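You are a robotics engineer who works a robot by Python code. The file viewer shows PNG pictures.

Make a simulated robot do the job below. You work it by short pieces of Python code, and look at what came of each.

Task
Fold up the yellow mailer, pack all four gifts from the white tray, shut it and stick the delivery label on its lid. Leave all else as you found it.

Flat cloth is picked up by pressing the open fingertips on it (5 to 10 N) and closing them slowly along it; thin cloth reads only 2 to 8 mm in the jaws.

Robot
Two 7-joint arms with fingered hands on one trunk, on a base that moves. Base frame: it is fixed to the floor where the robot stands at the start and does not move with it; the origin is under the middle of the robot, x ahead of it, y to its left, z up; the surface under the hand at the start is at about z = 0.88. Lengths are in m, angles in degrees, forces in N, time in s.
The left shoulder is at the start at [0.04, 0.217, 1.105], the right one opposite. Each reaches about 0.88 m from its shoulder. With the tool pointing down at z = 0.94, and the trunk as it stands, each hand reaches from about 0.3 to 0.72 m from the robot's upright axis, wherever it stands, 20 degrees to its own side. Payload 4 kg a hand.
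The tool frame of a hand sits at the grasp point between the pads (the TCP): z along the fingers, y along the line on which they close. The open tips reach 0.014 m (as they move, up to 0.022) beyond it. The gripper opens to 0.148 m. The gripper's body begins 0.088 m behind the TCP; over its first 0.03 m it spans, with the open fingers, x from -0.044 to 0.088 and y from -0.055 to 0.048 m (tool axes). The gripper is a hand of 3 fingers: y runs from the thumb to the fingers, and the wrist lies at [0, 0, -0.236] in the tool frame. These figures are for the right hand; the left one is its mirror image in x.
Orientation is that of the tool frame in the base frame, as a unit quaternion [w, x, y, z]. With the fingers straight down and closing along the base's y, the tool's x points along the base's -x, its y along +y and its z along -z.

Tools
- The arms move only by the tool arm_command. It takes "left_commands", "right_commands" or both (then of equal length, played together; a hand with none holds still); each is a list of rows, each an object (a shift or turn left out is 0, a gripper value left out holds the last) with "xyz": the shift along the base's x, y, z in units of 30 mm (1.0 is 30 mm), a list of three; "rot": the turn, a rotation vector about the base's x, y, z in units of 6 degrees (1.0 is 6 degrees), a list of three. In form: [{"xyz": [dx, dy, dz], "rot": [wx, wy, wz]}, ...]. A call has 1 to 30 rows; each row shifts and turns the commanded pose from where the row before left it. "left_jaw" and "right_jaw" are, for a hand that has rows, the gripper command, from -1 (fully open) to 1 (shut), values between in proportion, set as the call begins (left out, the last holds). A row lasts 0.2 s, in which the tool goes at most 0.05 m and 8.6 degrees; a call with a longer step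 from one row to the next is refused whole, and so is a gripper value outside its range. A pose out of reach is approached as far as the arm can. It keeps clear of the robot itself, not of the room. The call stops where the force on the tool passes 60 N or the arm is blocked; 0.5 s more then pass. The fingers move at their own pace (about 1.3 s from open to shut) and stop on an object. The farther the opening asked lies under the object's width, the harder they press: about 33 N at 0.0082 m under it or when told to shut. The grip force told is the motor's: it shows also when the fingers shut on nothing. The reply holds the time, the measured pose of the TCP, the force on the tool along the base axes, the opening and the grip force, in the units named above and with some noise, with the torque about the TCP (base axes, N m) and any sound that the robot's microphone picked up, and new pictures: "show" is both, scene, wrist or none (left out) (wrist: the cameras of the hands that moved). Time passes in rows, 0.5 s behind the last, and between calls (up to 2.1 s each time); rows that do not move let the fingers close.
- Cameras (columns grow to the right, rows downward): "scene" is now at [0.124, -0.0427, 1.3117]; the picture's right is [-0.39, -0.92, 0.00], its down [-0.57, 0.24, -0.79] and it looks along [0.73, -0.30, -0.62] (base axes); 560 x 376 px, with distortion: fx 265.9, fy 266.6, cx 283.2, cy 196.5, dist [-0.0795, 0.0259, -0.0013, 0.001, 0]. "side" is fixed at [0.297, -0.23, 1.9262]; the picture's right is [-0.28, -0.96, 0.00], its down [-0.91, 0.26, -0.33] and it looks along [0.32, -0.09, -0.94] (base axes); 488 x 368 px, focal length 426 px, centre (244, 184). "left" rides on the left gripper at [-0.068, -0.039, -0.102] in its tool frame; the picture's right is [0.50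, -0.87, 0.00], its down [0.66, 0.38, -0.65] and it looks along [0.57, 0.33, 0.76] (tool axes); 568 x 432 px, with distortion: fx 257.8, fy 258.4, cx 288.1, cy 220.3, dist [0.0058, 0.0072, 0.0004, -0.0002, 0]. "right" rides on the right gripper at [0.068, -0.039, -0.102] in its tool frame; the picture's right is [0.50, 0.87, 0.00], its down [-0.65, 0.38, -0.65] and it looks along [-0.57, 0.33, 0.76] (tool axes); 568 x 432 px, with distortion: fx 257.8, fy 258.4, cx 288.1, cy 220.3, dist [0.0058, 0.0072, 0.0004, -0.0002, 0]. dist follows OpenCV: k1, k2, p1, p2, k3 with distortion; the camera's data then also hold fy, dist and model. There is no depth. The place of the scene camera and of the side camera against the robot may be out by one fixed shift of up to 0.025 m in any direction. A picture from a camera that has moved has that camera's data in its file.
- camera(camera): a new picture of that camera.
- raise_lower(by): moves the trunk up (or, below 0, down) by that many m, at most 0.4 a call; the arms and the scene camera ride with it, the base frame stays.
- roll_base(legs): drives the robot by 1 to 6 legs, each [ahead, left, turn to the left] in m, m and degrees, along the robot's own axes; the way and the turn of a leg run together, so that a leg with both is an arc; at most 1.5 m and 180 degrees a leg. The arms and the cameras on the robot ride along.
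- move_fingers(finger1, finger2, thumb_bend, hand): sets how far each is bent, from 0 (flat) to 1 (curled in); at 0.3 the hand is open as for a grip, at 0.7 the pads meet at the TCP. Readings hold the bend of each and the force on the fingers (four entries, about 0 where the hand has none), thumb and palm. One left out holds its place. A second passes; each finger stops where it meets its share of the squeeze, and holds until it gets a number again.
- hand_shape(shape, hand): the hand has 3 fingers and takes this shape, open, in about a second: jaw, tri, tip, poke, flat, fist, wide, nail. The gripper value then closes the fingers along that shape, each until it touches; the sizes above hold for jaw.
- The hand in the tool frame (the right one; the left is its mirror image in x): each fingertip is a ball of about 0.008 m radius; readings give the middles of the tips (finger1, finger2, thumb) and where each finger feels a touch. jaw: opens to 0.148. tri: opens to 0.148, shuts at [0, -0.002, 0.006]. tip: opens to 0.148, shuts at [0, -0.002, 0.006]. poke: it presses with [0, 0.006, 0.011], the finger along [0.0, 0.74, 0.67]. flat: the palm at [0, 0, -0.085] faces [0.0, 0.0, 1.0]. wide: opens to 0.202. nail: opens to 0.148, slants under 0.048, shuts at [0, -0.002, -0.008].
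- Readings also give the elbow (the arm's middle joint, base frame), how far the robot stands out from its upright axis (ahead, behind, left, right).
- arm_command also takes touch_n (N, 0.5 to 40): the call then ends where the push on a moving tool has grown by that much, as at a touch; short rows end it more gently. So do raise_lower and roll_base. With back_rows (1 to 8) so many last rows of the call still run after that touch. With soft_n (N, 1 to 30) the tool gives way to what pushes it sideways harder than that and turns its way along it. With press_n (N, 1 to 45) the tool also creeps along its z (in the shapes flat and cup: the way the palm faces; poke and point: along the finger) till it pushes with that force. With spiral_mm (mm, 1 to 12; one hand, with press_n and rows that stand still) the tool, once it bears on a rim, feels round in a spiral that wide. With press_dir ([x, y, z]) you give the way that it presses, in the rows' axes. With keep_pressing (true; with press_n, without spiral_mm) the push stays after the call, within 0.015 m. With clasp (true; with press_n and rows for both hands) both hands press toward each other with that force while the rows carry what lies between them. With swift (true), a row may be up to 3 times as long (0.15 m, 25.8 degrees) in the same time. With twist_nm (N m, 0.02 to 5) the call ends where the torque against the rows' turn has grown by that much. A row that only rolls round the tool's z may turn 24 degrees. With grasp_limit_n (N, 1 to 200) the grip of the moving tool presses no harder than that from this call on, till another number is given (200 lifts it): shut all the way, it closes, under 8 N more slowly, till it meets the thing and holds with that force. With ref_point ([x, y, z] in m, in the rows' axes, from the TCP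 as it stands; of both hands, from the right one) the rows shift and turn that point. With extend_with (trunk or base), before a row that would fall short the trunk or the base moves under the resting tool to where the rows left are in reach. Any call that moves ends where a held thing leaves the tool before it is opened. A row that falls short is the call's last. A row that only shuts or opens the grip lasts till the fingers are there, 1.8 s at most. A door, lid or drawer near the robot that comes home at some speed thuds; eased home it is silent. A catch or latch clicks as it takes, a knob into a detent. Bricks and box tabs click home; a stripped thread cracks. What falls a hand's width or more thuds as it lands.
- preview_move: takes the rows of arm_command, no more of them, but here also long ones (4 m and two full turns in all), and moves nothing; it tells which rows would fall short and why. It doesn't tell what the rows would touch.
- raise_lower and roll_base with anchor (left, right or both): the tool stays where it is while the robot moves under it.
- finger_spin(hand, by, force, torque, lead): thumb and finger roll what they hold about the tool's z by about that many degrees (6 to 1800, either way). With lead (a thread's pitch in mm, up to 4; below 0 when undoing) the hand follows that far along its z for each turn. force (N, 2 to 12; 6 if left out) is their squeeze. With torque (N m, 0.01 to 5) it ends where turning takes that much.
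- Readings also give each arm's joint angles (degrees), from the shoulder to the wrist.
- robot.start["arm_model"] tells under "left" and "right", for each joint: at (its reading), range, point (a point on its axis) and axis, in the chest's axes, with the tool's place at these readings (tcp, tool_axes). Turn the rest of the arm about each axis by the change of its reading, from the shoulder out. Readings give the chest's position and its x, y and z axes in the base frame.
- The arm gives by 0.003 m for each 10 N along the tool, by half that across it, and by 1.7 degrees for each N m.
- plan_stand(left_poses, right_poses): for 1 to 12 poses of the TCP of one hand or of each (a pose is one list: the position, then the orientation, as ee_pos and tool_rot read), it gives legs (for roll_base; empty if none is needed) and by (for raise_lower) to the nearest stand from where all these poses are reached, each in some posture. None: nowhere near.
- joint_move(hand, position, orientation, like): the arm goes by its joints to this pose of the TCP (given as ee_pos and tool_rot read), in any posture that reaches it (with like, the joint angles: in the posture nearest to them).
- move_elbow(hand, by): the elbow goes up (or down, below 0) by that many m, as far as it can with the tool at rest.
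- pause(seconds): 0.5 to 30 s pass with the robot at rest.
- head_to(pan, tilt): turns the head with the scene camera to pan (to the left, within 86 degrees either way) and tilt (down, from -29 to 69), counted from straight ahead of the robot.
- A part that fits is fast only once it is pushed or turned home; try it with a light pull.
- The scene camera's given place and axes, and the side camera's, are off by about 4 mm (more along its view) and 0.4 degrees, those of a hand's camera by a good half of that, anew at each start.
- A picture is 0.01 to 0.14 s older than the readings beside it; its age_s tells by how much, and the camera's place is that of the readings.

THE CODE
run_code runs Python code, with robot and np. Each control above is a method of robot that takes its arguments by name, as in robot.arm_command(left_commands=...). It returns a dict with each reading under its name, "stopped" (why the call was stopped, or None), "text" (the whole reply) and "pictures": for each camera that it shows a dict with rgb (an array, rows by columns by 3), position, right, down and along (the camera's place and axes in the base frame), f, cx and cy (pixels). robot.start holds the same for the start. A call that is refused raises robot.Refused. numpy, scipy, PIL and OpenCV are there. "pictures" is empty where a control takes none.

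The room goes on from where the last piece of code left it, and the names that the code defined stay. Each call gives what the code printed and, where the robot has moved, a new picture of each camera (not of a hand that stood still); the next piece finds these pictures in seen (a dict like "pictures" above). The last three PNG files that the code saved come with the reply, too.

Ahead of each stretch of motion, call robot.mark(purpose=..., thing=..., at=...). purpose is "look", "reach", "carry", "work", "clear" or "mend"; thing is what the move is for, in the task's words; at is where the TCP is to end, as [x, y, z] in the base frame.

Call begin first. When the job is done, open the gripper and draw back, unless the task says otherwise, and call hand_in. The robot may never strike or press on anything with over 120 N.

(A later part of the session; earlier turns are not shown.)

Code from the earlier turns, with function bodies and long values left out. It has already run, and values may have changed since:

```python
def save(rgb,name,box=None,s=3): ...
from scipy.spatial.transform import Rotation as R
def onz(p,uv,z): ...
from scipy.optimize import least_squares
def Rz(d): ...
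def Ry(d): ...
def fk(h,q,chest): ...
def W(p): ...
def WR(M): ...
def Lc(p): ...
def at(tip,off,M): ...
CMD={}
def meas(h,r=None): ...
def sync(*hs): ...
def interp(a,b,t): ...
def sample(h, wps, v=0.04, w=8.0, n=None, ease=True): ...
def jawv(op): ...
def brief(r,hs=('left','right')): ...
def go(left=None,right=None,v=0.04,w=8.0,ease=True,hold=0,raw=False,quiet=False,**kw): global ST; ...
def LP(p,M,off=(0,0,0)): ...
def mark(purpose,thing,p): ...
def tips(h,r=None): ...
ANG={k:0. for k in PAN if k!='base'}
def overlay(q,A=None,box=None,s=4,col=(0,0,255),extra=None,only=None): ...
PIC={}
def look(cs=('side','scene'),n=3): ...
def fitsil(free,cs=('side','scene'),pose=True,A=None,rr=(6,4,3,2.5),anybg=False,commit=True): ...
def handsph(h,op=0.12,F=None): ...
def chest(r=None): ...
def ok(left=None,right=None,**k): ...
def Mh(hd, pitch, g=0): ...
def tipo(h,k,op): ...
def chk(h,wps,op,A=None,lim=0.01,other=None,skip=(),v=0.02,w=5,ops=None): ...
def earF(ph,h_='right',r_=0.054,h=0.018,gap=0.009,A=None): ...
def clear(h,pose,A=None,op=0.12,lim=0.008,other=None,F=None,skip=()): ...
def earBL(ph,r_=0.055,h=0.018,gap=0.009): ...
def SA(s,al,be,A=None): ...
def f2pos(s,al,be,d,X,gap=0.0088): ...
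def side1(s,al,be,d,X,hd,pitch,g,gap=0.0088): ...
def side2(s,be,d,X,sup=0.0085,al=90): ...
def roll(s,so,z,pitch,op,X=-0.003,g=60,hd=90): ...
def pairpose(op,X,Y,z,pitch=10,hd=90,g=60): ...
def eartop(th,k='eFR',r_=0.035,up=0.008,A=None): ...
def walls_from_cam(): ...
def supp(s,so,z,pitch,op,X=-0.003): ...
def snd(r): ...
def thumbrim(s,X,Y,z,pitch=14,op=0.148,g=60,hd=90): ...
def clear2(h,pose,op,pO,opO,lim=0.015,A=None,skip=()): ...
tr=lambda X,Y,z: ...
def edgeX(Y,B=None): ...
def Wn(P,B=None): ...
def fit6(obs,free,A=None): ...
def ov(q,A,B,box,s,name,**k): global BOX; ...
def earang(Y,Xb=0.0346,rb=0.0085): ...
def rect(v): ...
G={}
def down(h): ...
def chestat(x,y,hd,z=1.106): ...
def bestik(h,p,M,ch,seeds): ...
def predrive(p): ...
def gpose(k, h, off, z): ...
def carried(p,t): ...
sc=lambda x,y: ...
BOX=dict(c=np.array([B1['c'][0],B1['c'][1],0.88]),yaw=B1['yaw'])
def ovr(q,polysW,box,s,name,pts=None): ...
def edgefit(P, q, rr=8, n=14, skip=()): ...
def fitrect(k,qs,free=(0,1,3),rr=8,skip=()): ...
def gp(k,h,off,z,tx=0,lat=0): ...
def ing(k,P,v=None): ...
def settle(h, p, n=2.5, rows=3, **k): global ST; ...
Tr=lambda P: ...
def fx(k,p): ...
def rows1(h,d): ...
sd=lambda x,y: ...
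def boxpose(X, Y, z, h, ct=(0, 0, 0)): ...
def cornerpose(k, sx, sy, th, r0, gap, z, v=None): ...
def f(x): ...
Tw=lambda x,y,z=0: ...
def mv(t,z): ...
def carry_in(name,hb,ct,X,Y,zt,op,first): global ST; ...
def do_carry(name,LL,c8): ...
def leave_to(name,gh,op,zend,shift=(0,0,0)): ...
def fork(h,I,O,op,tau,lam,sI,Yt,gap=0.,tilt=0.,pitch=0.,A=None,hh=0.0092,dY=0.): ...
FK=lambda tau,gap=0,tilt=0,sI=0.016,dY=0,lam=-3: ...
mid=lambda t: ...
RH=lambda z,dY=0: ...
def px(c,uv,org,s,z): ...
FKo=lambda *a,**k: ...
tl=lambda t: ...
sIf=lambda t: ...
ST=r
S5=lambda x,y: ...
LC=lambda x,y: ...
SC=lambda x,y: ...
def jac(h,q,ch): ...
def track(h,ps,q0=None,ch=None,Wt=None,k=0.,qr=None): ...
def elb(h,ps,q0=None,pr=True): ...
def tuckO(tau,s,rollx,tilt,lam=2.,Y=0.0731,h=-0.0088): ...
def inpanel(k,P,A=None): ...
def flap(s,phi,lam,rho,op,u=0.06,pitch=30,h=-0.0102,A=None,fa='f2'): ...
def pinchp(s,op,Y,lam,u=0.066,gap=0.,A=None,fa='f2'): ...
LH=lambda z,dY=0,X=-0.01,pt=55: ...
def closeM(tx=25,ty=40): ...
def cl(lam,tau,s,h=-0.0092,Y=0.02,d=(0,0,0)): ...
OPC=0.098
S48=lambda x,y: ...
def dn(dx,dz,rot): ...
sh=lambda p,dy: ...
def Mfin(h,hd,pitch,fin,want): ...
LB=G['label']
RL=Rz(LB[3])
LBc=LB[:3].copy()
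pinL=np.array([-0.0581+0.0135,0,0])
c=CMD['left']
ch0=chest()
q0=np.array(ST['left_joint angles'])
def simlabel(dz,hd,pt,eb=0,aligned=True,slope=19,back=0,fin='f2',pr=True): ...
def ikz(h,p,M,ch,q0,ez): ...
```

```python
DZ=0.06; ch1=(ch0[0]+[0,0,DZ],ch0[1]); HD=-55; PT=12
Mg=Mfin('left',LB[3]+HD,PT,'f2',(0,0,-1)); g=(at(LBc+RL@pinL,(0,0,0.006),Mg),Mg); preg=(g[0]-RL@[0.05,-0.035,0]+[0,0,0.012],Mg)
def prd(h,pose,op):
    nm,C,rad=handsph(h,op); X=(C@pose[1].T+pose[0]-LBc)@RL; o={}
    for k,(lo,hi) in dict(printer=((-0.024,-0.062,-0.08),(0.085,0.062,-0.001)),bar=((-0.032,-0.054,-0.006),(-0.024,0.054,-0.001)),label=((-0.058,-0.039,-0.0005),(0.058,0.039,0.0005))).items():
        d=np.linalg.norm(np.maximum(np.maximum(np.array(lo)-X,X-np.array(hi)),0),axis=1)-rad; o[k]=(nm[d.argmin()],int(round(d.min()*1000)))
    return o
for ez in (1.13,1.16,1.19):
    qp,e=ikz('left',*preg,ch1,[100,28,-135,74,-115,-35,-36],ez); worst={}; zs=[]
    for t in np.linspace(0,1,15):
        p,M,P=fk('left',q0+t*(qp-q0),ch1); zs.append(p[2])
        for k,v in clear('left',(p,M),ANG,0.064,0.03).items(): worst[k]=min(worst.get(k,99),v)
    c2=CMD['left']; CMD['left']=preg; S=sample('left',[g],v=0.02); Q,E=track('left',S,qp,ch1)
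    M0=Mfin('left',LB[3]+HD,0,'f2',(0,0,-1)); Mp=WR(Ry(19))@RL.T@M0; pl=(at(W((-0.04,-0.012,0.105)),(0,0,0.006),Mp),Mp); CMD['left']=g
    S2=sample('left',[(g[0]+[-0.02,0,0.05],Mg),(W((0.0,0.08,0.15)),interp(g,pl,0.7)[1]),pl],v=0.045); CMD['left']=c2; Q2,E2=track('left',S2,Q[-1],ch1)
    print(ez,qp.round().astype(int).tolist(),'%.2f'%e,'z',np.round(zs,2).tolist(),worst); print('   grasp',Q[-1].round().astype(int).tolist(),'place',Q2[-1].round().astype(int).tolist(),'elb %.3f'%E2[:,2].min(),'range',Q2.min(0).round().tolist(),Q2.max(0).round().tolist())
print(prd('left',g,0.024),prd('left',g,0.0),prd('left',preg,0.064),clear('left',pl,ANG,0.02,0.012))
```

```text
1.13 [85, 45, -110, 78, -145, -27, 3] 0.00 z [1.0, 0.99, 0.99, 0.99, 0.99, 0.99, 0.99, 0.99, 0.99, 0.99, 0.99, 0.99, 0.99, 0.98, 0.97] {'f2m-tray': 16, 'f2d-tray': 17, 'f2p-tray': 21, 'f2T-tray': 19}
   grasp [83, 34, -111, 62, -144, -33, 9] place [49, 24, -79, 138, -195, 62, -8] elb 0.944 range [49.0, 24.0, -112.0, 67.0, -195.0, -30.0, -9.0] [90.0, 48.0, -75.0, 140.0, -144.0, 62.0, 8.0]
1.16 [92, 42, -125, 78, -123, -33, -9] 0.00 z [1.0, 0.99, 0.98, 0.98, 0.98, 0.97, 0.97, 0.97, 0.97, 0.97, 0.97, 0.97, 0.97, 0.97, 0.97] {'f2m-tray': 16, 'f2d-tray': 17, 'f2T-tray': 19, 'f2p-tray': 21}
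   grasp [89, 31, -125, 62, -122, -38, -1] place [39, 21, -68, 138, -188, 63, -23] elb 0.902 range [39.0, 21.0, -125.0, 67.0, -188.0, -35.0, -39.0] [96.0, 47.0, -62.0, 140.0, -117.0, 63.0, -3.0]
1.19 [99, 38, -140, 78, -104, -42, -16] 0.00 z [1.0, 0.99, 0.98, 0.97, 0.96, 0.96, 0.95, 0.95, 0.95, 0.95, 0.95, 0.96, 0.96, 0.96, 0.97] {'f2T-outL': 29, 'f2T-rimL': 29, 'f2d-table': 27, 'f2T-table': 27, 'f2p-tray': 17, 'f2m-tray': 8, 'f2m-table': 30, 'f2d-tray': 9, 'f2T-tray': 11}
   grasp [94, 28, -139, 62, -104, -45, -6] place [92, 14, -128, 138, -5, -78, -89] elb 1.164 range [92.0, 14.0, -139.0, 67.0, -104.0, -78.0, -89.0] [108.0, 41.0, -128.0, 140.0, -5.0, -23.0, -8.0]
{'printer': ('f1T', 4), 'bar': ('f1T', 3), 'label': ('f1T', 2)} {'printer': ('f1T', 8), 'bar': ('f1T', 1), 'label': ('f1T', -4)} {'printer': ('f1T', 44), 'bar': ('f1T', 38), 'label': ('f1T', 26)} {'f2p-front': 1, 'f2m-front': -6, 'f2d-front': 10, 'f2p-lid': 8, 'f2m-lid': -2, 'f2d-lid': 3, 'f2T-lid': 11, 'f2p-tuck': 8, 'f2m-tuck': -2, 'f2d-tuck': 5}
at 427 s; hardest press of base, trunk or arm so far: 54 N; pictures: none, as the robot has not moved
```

```python
l1=(CMD['left'][0]+WR(np.eye(3))@[0,0.002,0.014],CMD['left'][1]); r1_=(CMD['right'][0]+WR(np.eye(3))@[-0.014,-0.004,0.006],CMD['right'][1])
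Ls=sample('left',[l1],n=2); Rs=sample('right',[r1_],n=2); ok(left=Ls,right=Rs,raw=True)
mark('clear','yellow mailer',l1[0]+[0,0,DZ])
r=go(left=Ls,right=Rs,raw=True,quiet=True); sync(); brief(r)
if not r['stopped']:
    r=robot.raise_lower(by=DZ); ST=r; sync(); brief(r); print(r['chest position'],r['left_elbow'],r['right_elbow'])
look(['side','scene','right','left'],3)
save(PIC['scene']['rgb'],'c.png',(280,220,470,350),5.5)
overlay(PIC['side'],ANG,(180,180,330,290),7,only=['front','rimR','rimL','lid']).save('a.png')
```

```text
preview 2 rows: every row is in reach
left fingertips at the last pose, as now bent (base frame): [[0.552, -0.122, 0.924], [0.482, -0.112, 0.924], [0.51, -0.166, 0.958]]
right fingertips at the last pose, as now bent (base frame): [[0.413, -0.251, 0.946], [0.443, -0.175, 1.003], [0.51, -0.241, 0.974]]
t 429.1 stopped: None
  left L [-0.0106  0.1572  0.0612] err [0. 0. 0.] 0.0deg F [-0.1, 0.7, -0.4] ff [0.0, 0.0, 0.1, 0.1, 0.9, 0.1] op 0.0631 q [84, 40, -76, 117, -101, 80, -42]
  right L [-0.0581  0.0526  0.0994] err [0. 0. 0.] 0.0deg F [-0.4, -1.0, -0.3] ff [0.0, 0.1, 0.1, 0.1, 0.1, 0.0] op 0.0981 q [78, 44, -58, 138, -117, 93, 82]
  > left_touch: [-, -, [0.0004, -0.0364, 0.0116]]
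  > left joints allow a turn about the tool's z of: [130.0, -220.0]
  > right joints allow a turn about the tool's z of: [130.0, -260.0]
  > hardest press of base, trunk or arm so far: 54 N
  > stops so far: 1
t 430.5 stopped: None
  left L [-0.0103  0.1574  0.1187] err [0. 0. 0.] 0.0deg F [0.6, 0.4, 0.2] ff [0.0, 0.1, 0.0, 0.0, 0.0, 0.1] op 0.0646 q [84, 40, -76, 117, -102, 80, -42]
  right L [-0.0573  0.0536  0.1581] err [0. 0. 0.] 0.0deg F [-1.0, 0.6, 0.6] ff [0.0, 0.0, 0.1, 0.1, 0.1, 0.0] op 0.0981 q [78, 45, -59, 139, -118, 93, 82]
  > hardest press of base, trunk or arm so far: 54 N
  > stops so far: 1
[0.095, -0.1393, 1.167] [0.4526, 0.2681, 1.1421] [0.3796, -0.6094, 1.1251]
at 431 s; hardest press of base, trunk or arm so far: 54 N; pictures: scene, right, left, side, c.png, a.png
```

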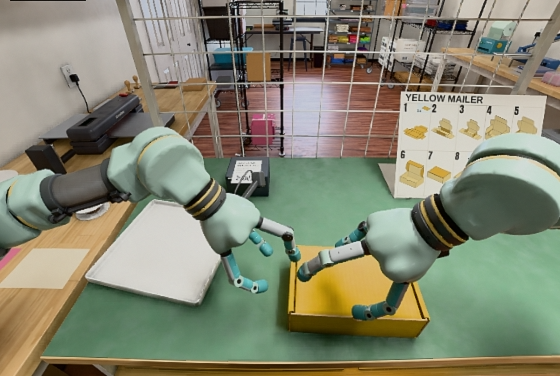

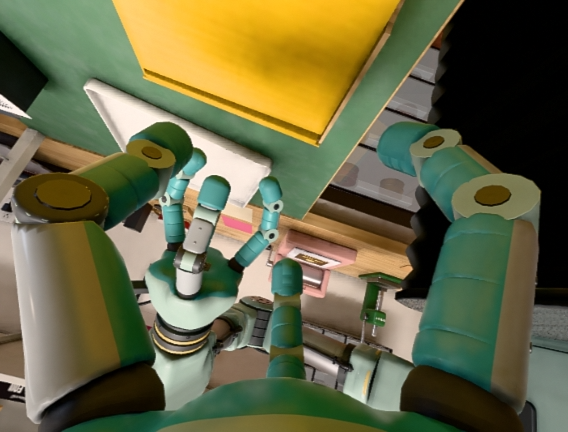

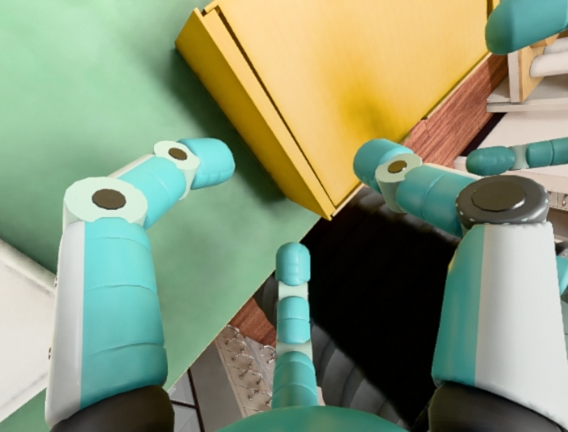

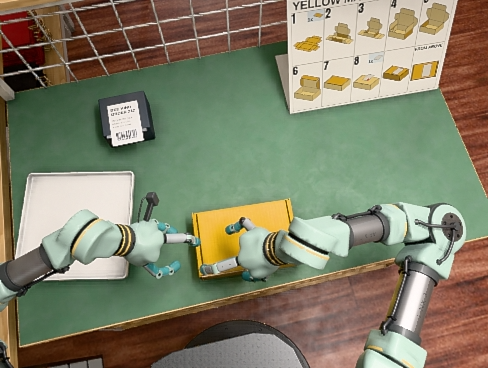

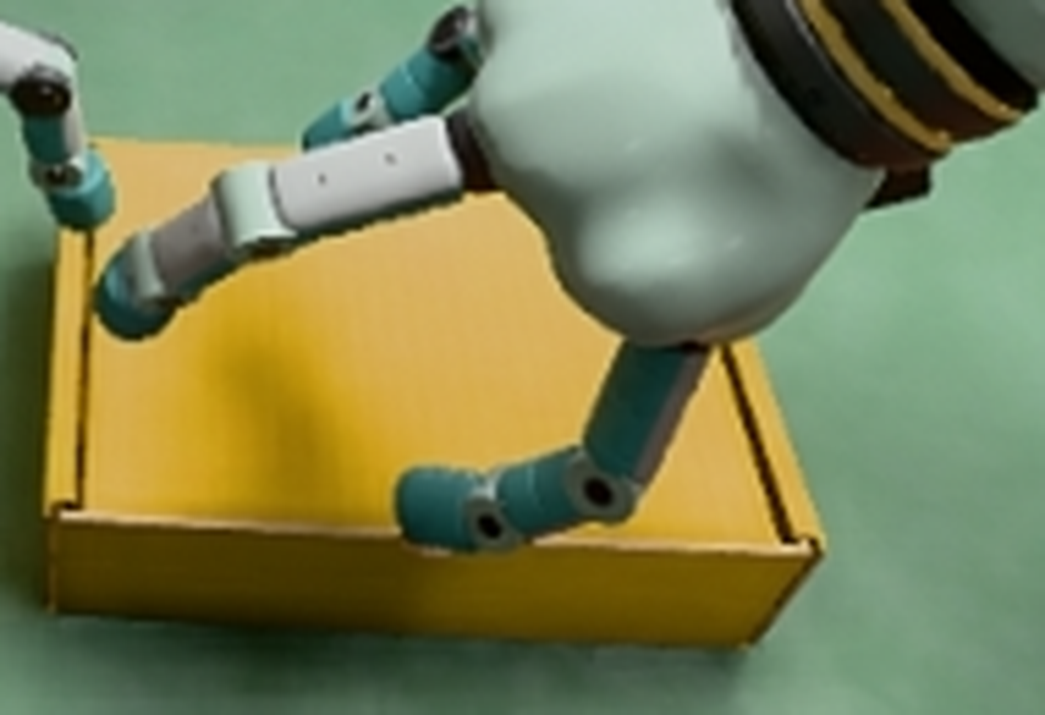

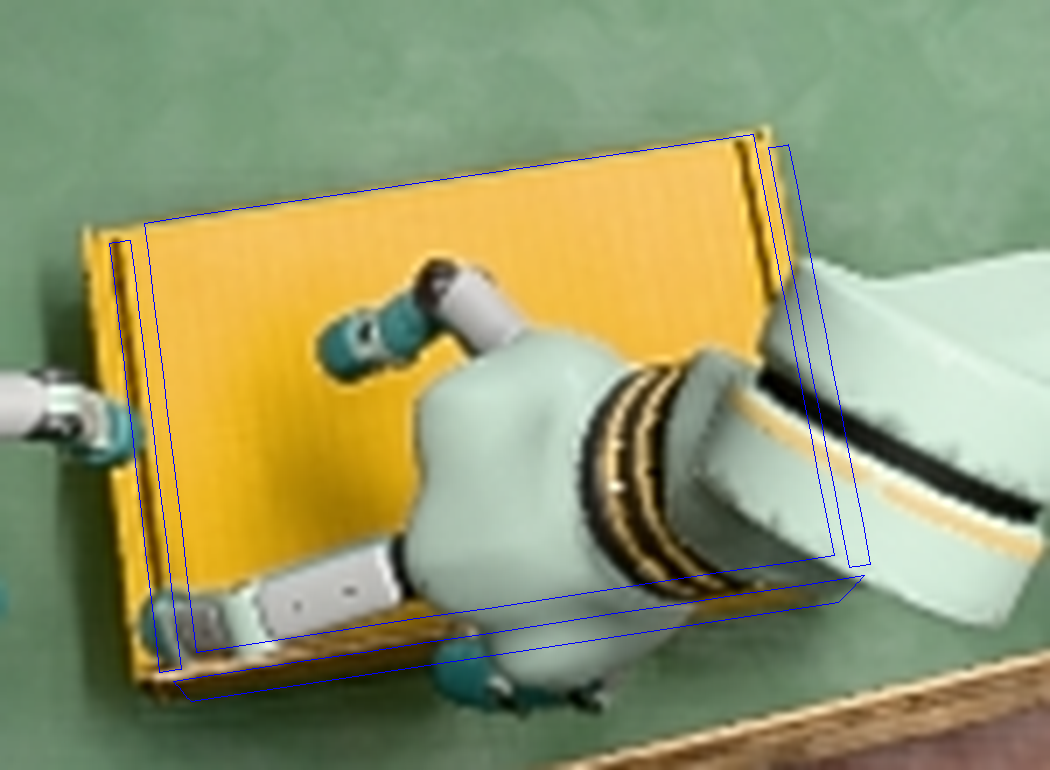

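```python
BOX['c']=W((0,0.0075,0)); ANG.update(back=89.0,lid=91.0,front=89.5)
a,b=fitsil([],cs=('side','scene','left','right')); print(BOX)
overlay(PIC['side'],ANG,(180,180,330,290),7,only=['front','rimR','rimL','lid']).save('a.png')
overlay(PIC['left'],ANG,(160,0,520,240),3,only=['front','rimR','rimL','lid','outL']).save('b.png')
ch1=chest(); q0=np.array(ST['left_joint angles'])
preg=(g[0]-RL@[0.055,-0.04,0]+[0,0,0.025],Mg)
qp,e=ikz('left',*preg,ch1,[100,28,-135,74,-115,-35,-36],1.18); worst={}; zs=[]; el=[]
for t in np.linspace(0,1,15):
    p,M,P=fk('left',q0+t*(qp-q0),ch1); zs.append(p.round(2).tolist()); el.append(P[3][2])
    for k,v in clear2('left',(p,M),0.064,meas('right'),OPC,lim=0.03,A=ANG).items(): worst[k]=min(worst.get(k,999),v)
print(qp.round().tolist(),e,zs,min(el),worst,prd('left',preg,0.064))
```

```text
{'dx': '1.6±0.2', 'dy': '3.6±0.2', 'dyaw': '0.0±0.1'} [('side', 194), ('scene', 150), ('left', 123), ('right', 100)] rms 0.97
{'c': array([ 0.5066, -0.2745,  0.88  ]), 'yaw': np.float64(-7.659237369685487)}
[96.0, 43.0, -130.0, 81.0, -117.0, -34.0, -12.0] 6.391306346073986e-10 [[0.51, -0.13, 1.0], [0.54, -0.14, 1.0], [0.58, -0.14, 0.99], [0.61, -0.14, 0.98], [0.64, -0.14, 0.98], [0.67, -0.13, 0.98], [0.69, -0.12, 0.97], [0.72, -0.11, 0.97], [0.73, -0.1, 0.98], [0.75, -0.09, 0.98], [0.76, -0.07, 0.98], [0.77, -0.06, 0.98], [0.77, -0.05, 0.98], [0.77, -0.03, 0.98], [0.77, -0.02, 0.98]] 1.142635377615812 {'thm-other f2T': 53, 'thT-other thT': 64, 'thd-other thT': 81, 'f2T-outL': 29, 'f2T-rimL': 29, 'thm-other thT': 105, 'f2m-tray': 29} {'printer': ('f1T', 56), 'bar': ('f1T', 51), 'label': ('f1T', 41)}
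at 431 s; hardest press of base, trunk or arm so far: 54 N; pictures: a.png, b.png
```

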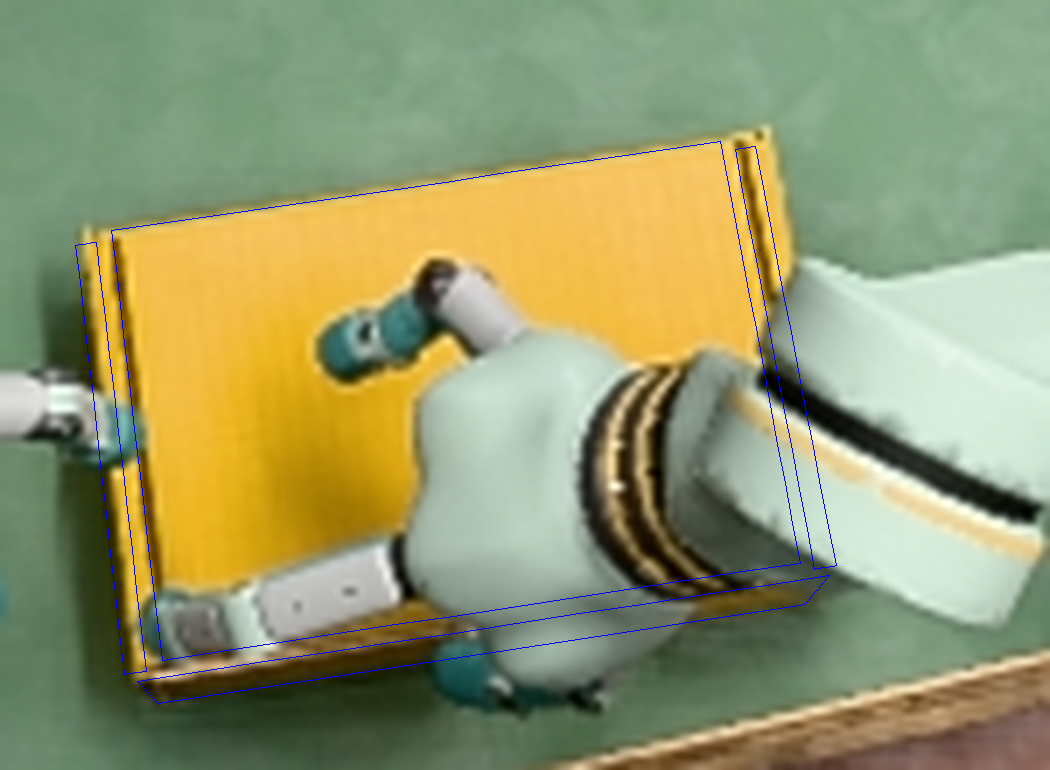

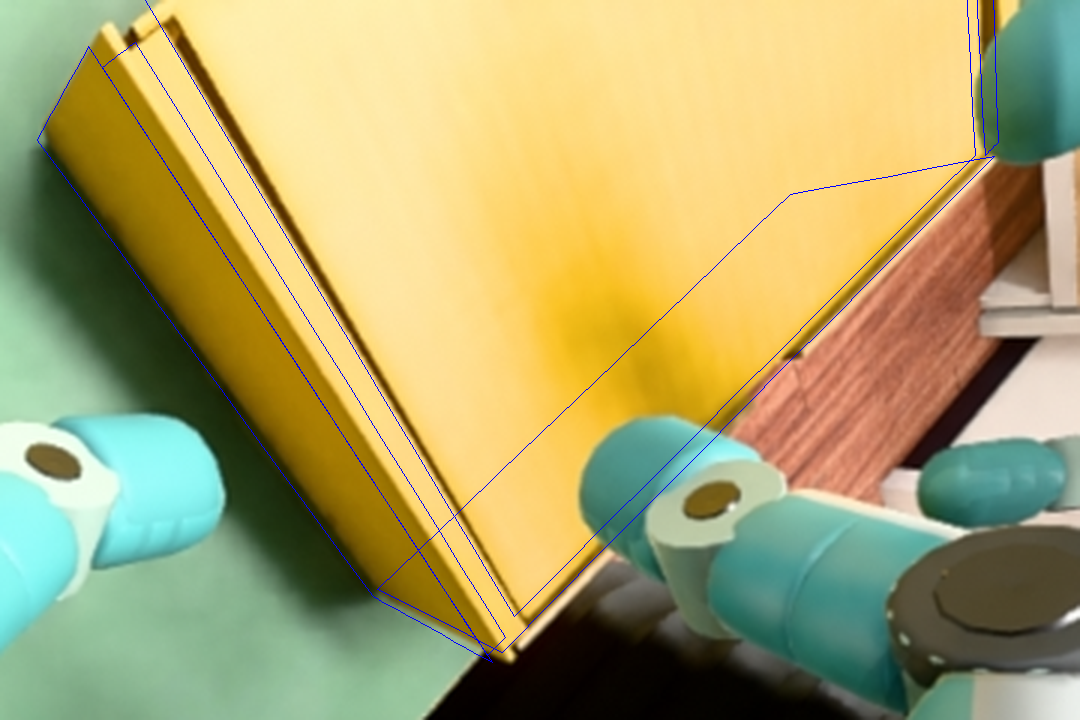

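```python
BOX['c']=W((0,-0.0036,0))
def quat(M): q=R.from_matrix(M).as_quat(); return [float(q[3]),float(q[0]),float(q[1]),float(q[2])]
mark('reach','delivery label',g[0])
r=robot.joint_move(hand='left',position=[float(x) for x in preg[0]],orientation=quat(preg[1]),like=[float(x) for x in qp]); ST=r; CMD['left']=preg; brief(r); print(r['left_elbow'])
if r['stopped']: sync('left')
look(['side','scene','left'],3)
ovr(PIC['left'],[rect(G['label'])],None,2,'a.png')
```

```text
t 434.8 stopped: None
  left L [0.2255 0.2924 0.1018] err [-0.4  0.1  0.2] 0.2deg F [0.1, 1.5, 0.9] ff [0.1, 0.1, 0.1, 0.0, 0.0, 0.1] op 0.0646 q [96, 44, -128, 82, -119, -33, -13]
  right L [-0.0588  0.0466  0.1582] err [-0.3  0.7  0.1] 0.0deg F [0.2, -0.9, -0.5] ff [0.0, 0.0, 0.0, 0.1, 0.1, 0.0] op 0.0981 q [78, 45, -59, 139, -118, 93, 82]
  > hardest press of base, trunk or arm so far: 54 N
  > stops so far: 1
[0.4338, 0.2962, 1.1805]
at 435 s; hardest press of base, trunk or arm so far: 54 N; pictures: scene, left, side, a.png
```

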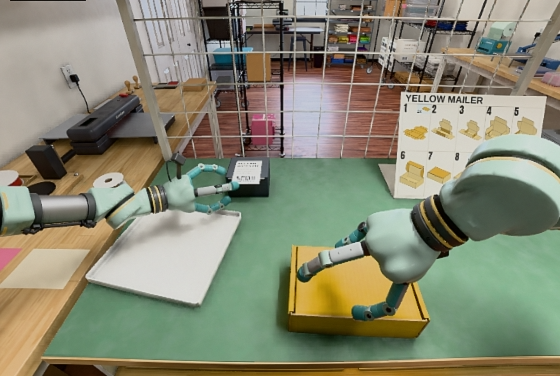

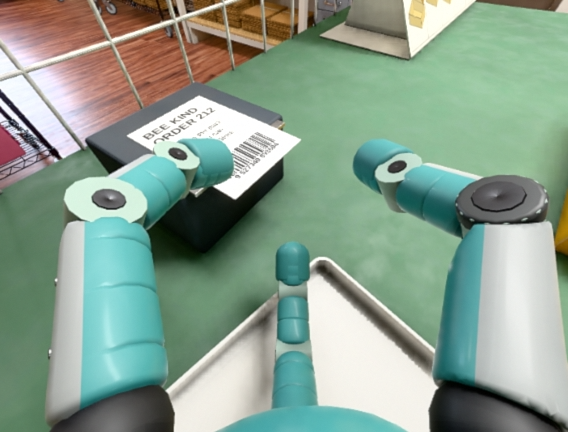

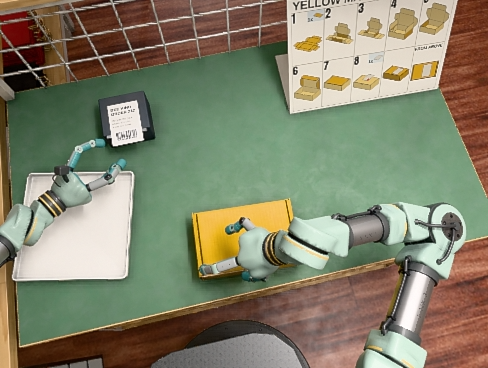

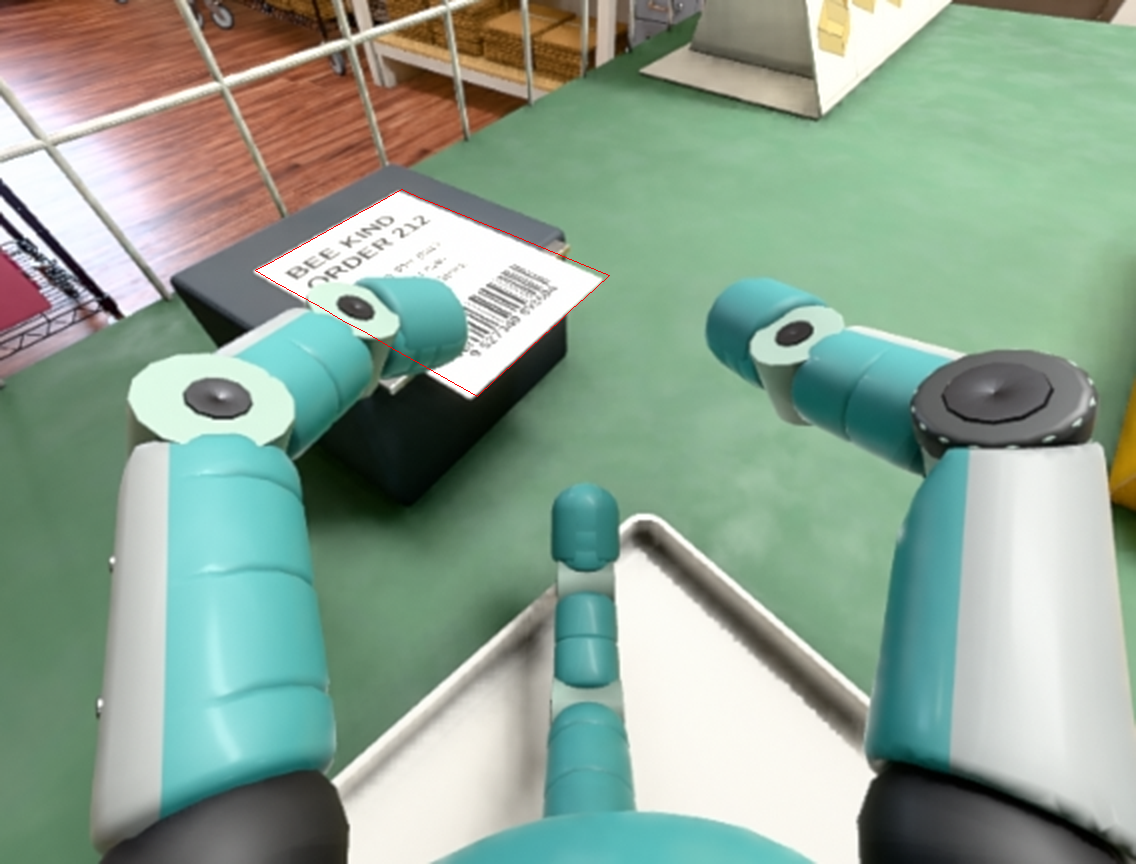

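```python
v=fitrect('label',[PIC['left'],PIC['side'],PIC['scene']],free=(0,1,2,3),rr=6)
v2=fitrect('label',[PIC['left'],PIC['side']],free=(0,1,2,3),rr=6)
for uv in ((566,250),(385,392),(566,236),(172,280)): print(((onz(PIC['left'],np.array(uv)/2-0.5,0.953)-v[:3])@Rz(v[3])).round(4))
G['label']=v; LB=v; RL=Rz(LB[3]); LBc=LB[:3].copy(); pinL=np.array([-0.0581+0.0135,0,0])
gp=lambda d:(at(LBc+RL@(pinL+np.array(d)),(0,0,0.006),Mg),Mg)
ap=[gp((-0.042,0.028,0.012)),gp((-0.028,0.016,0.005)),gp((-0.014,0.007,0.0048)),gp((-0.004,0.002,0.0048)),gp((0,0,0.0048))]
for p_ in ap: print(prd('left',p_,0.028),clear('left',p_,ANG,0.028,0.02))
elb('left',ap);
```

```text
label [ 0.8707 -0.0674  0.9548 -3.1137  0.1162  0.0779] d [ 1.1  0.9 -0.6 -0.3  0.   0. ] [[14, 14, 14, 11], [14, 14, 14, 14], [14, 14, 14, 14]] med 0.27
label [ 0.8707 -0.0674  0.9548 -3.0907  0.1162  0.0779] d [ 1.1  0.8 -0.6 -0.2  0.   0. ] [[14, 14, 14, 11], [14, 14, 14, 14]] med 0.32
[[-0.0325 -0.0471 -0.0018]]
[[-0.0316  0.0524 -0.0018]]
[[-0.0263 -0.0557 -0.0018]]
[[ 0.0819  0.0593 -0.0018]]
{'printer': ('f1T', 44), 'bar': ('f1T', 37), 'label': ('f1T', 18)} {}
{'printer': ('f1T', 28), 'bar': ('f1T', 22), 'label': ('f1T', 8)} {'f2p-tray': 18, 'f2m-tray': 14}
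{'printer': ('f1T', 17), 'bar': ('f1T', 12), 'label': ('f1T', 8)} {'f2p-tray': 18, 'f2m-tray': 16}
{'printer': ('f1T', 11), 'bar': ('f1T', 9), 'label': ('f1T', 8)} {}
{'printer': ('f1T', 9), 'bar': ('f1T', 9), 'label': ('f1T', 8)} {}
left elbow min z 1.152 end [0.477 0.225 1.152] wrist min z 1.010 q end [90, 31, -128, 62, -118, -39, -3] limit margin 18 j 3 min|q6| 35
at 435 s; hardest press of base, trunk or arm so far: 54 N; pictures: none, as the robot has not moved
```

```python
OPP=0.04
def pinM(tilt=25,roll=0):
    z=np.array([-np.sin(np.radians(tilt)),0,-np.cos(np.radians(tilt))]); e=np.array([-1.,0,0]); e=e-z*(e@z); e/=np.linalg.norm(e); a=tipo('right','f1',OPP)*[1,1,0]; a/=np.linalg.norm(a)
    return np.c_[e,np.cross(z,e),z]@np.c_[a,np.cross([0,0,1.],a),[0,0,1.]].T
pairo=(tipo('right','f2',OPP)+tipo('right','th',OPP))/2
pin=lambda X,Y,Z,tilt=25:LP((X,Y,Z),pinM(tilt),pairo)
wait=pin(0.06,-0.09,0.135)
print(np.degrees(R.from_matrix(wait[1]@CMD['right'][1].T).magnitude()))
Rs=sample('right',[wait],v=0.04); chk('right',[wait],0.07,ANG,lim=0.02); Q,E=elb('right',Rs)
Q,E=elb('right',[pin(0.052,-0.05,0.11),pin(0.05,-0.015,0.081)],Q[-1]); Q,E=elb('right',[pin(x,-0.015,0.08) for x in (0.02,-0.01,-0.045)],Q[-1])
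print(clear('right',pin(-0.045,-0.015,0.079),ANG,OPP,0.02),[Lc(pin(0.05,-0.015,0.08)[0]+pin(0.05,-0.015,0.08)[1]@tipo('right',k,OPP)).round(3).tolist() for k in('f1','f2','th')],len(Rs))
```

```text
70.9791698662999
right 15 steps; near: {}
right elbow min z 1.132 end [ 0.42  -0.555  1.224] wrist min z 1.236 q end [100, 35, -95, 81, -114, 138, 62] limit margin 8 j 4 min|q6| 95
right elbow min z 1.176 end [ 0.449 -0.512  1.176] wrist min z 1.186 q end [91, 27, -89, 82, -115, 131, 75] limit margin 29 j 6 min|q6| 130
right elbow min z 1.144 end [ 0.428 -0.548  1.144] wrist min z 1.185 q end [85, 33, -79, 107, -113, 129, 97] limit margin 33 j 6 min|q6| 128
{'f2m-lid': 20, 'f2d-lid': 4, 'f2T-lid': 2, 'thm-lid': 20, 'thd-lid': 4, 'thT-lid': 2, 'f2T-tuck': 17, 'thT-tuck': 17} [[0.012, -0.015, 0.098], [0.05, 0.009, 0.08], [0.05, -0.039, 0.08]] 10
at 435 s; hardest press of base, trunk or arm so far: 54 N; pictures: none, as the robot has not moved
```

```python
wait=pin(0.06,-0.09,0.135,30); Rs=sample('right',[wait],v=0.04,w=8.4)
Ls=sample('left',ap,n=len(Rs)); print(len(Rs)); ok(left=Ls,right=Rs,raw=True)
mark('reach','delivery label',ap[-1][0])
r=go(left=Ls,right=Rs,raw=True,left_jaw=jawv(0.028),right_jaw=jawv(OPP)); print(r['left_elbow'])
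print(((tips('left')-LBc)@RL).round(4))
look(['side','scene','left','right'],3)
ovr(PIC['left'],[rect(G['label'])],(100,60,468,330),3,'a.png')
```

```text
10
preview 10 rows: every row is in reach
left fingertips at the last pose, as now bent (base frame): [[0.858, -0.05, 0.979], [0.822, -0.058, 0.92], [0.799, -0.087, 0.979]]
right fingertips at the last pose, as now bent (base frame): [[0.493, -0.368, 1.051], [0.572, -0.328, 1.009], [0.56, -0.426, 1.009]]
t 437.4 stopped: None
  left L [0.2842 0.2581 0.0812] err [-0.9 -0.1  0.4] 0.2deg F [-0.6, -0.3, -0.2] ff [0.0, 0.1, 0.0, 0.0, 0.0, 0.0] op 0.0283 q [91, 32, -128, 65, -118, -38, -4]
  right L [ 0.0516 -0.0913  0.1483] err [ 0.5 -1.4  1.1] 0.6deg F [0.9, -1.1, -0.2] ff [0.0, 0.0, 0.0, 0.0, 0.1, 0.0] op 0.0399 q [101, 33, -98, 77, -112, 141, 58]
  > left joints allow a turn about the tool's z of: [190.0, -180.0]
  > right joints allow a turn about the tool's z of: [130.0, -230.0]
  > hardest press of base, trunk or arm so far: 54 N
  > stops so far: 1
[0.4737, 0.2324, 1.1581]
[[-0.0285  0.0096  0.0159]
 [-0.0485  0.0032 -0.0168]
 [-0.0601 -0.0131  0.0156]]
at 437 s; hardest press of base, trunk or arm so far: 54 N; pictures: scene, right, left, side, a.png
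```

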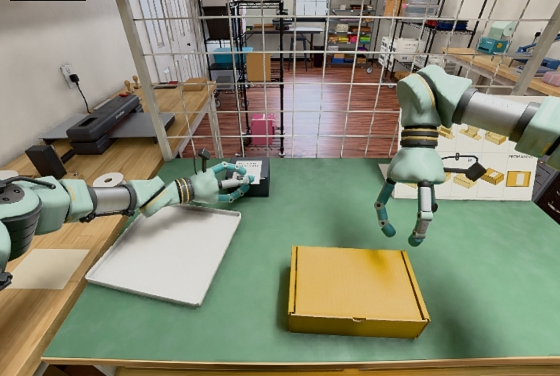

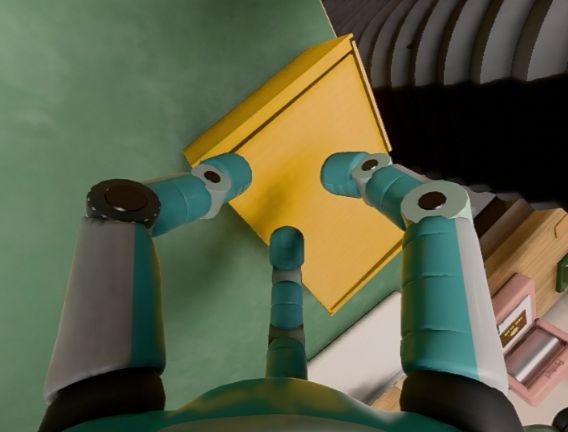

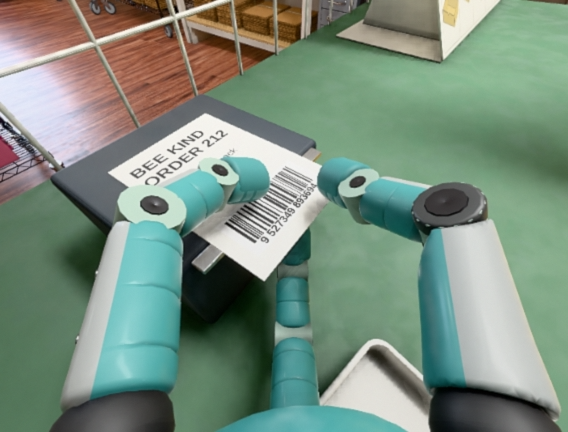

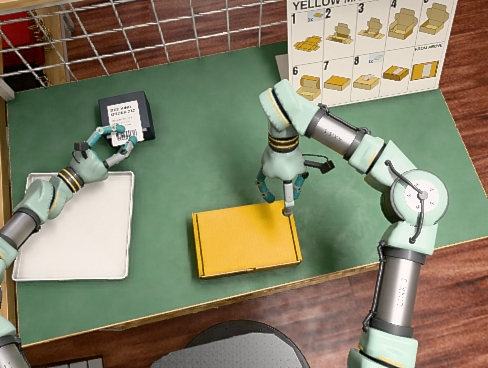

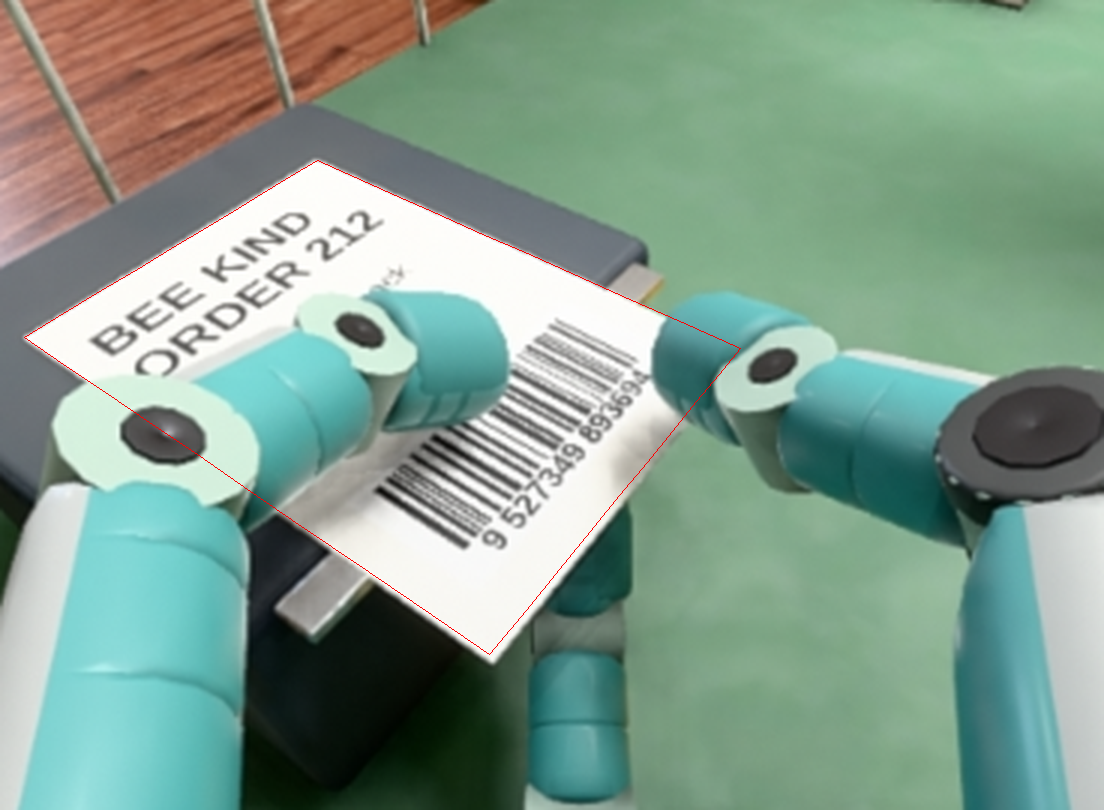

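```python
g=gp((0.003,0,0.0028))
mark('reach','delivery label',g[0])
r=go(left=[g],raw=True,quiet=True)
r=robot.arm_command(left_commands=[{}]*4,left_jaw=1,grasp_limit_n=8); ST=r; brief(r,('left',))
print(((tips('left')-LBc)@RL).round(4),r['left_grasp_force'])
look(['side','scene','left'],3)
ovr(PIC['left'],[rect(G['label'])],(100,60,468,330),3,'a.png')
```

```text
t 439.8 stopped: None
  left L [0.2885 0.258  0.0795] err [ 0.3 -0.6  0.7] 0.2deg F [0.5, -1.8, 0.1] ff [0.0, 4.6, 0.0, 0.0, 6.2, 0.0] op 0.0 q [90, 31, -128, 63, -119, -39, -3]
  > left_mean force: [-0.05, -0.03, 0.23]
  > left_touch: [-, [0.0031, 0.0025, 0.0052], [0.0013, -0.0033, 0.0055]]
  > right_mean force: [-0.03, 0.0, 0.07]
  > left joints allow a turn about the tool's z of: [190.0, -180.0]
  > hardest press of base, trunk or arm so far: 54 N
  > stops so far: 1
[[-0.0362  0.0023  0.0079]
 [-0.042   0.0013 -0.0056]
 [-0.0461 -0.0046  0.0072]] 5.2
at 440 s; hardest press of base, trunk or arm so far: 54 N; pictures: scene, left, side, a.png
```

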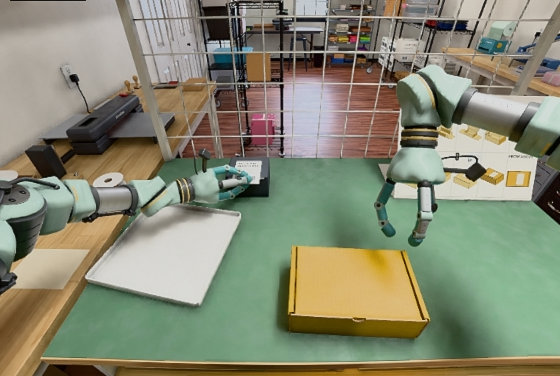

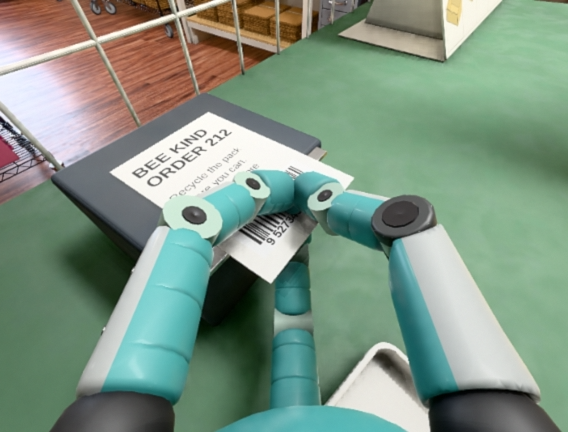

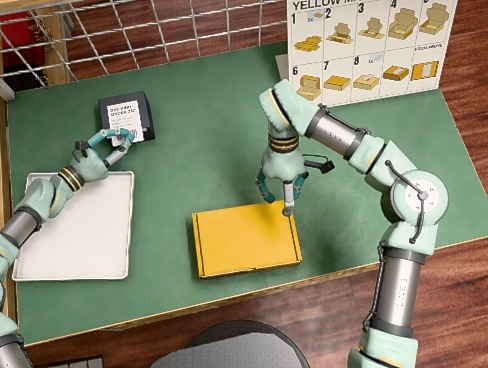

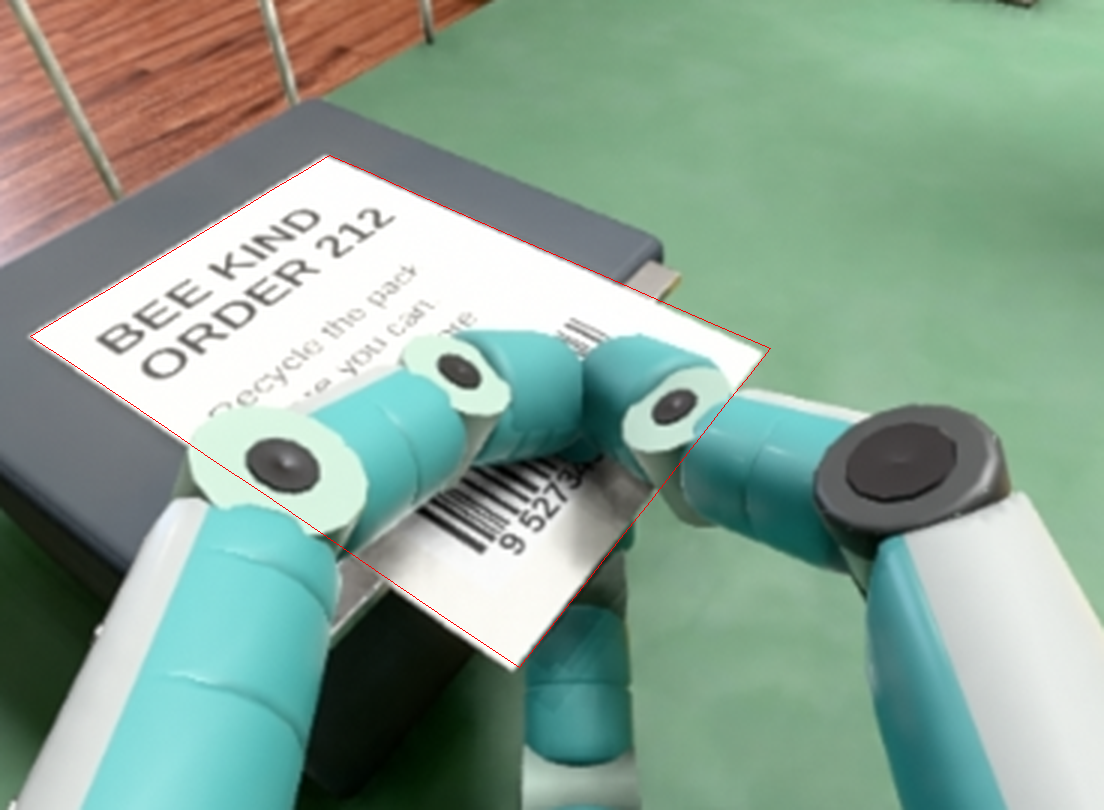

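```python
lf=[gp((0.002,0,0.008)),gp((0.0,0,0.016)),gp((-0.004,0,0.027))]
elb('left',lf); ok(left=lf,raw=True)
mark('carry','delivery label',W((-0.04,-0.012,0.11)))
r=go(left=lf,raw=True,touch_n=5,quiet=True); brief(r,('left',))
print(((tips('left')-LBc)@RL).round(4))
look(['side','scene','left'],3)
save(PIC['left']['rgb'],'a.png',(70,30,438,330),3)
save(PIC['scene']['rgb'],'b.png',(190,140,290,220),10)
save(PIC['side']['rgb'],'c.png',(70,80,175,180),9)
```

```text
left elbow min z 1.154 end [0.474 0.235 1.169] wrist min z 1.013 q end [94, 33, -128, 67, -119, -37, -3] limit margin 18 j 3 min|q6| 36
preview 3 rows: every row is in reach
left fingertips at the last pose, as now bent (base frame): [[0.827, -0.061, 0.986], [0.821, -0.063, 0.973], [0.817, -0.068, 0.985]]
t 441.0 stopped: stopped in row 3 (left hand): the force on the tool changed by as much as was asked; the commanded pose now lies on the row's line, as far along as the tool got
  left L [0.2869 0.2586 0.0847] err [  5.8  -0.2 -18.3] 0.1deg F [0.2, 2.1, -1.9] ff [0.0, 6.3, 0.1, 0.0, 0.1, 0.0] op 0.0 q [91, 32, -128, 64, -119, -38, -3]
  right L [ 0.0517 -0.0909  0.1483] err [ 0.7 -1.   1.1] 0.6deg F [-0.2, 0.0, -0.6] ff [0.0, 0.1, 0.0, 0.0, 0.0, 0.2] op 0.0399 q [102, 33, -98, 78, -112, 141, 58]
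  > left_touch: [-, [0.0038, 0.0052, 0.0108], -]
  > left joints allow a turn about the tool's z of: [190.0, -180.0]
  > hardest press of base, trunk or arm so far: 54 N
  > stops so far: 1
  > stopped in row 3 (left hand): the force on the tool changed by as much as was asked; the commanded pose now lies on the row's line, as far along as the tool got
t 441.0 stopped: stopped in row 3 (left hand): the force on the tool changed by as much as was asked; the commanded pose now lies on the row's line, as far along as the tool got
  left L [0.2869 0.2586 0.0847] err [0. 0. 0.] 0.0deg F [0.2, 2.1, -1.9] ff [0.0, 6.3, 0.1, 0.0, 0.1, 0.0] op 0.0 q [91, 32, -128, 64, -119, -38, -3]
  > left_touch: [-, [0.0038, 0.0052, 0.0108], -]
  > left joints allow a turn about the tool's z of: [190.0, -180.0]
  > hardest press of base, trunk or arm so far: 54 N
  > stops so far: 1
  > stopped in row 3 (left hand): the force on the tool changed by as much as was asked; the commanded pose now lies on the row's line, as far along as the tool got
[[-0.0385  0.0034  0.0112]
 [-0.0434  0.001  -0.0019]
 [-0.0468 -0.0026  0.012 ]]
at 441 s; hardest press of base, trunk or arm so far: 54 N; pictures: scene, left, side, a.png, b.png, c.png
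```

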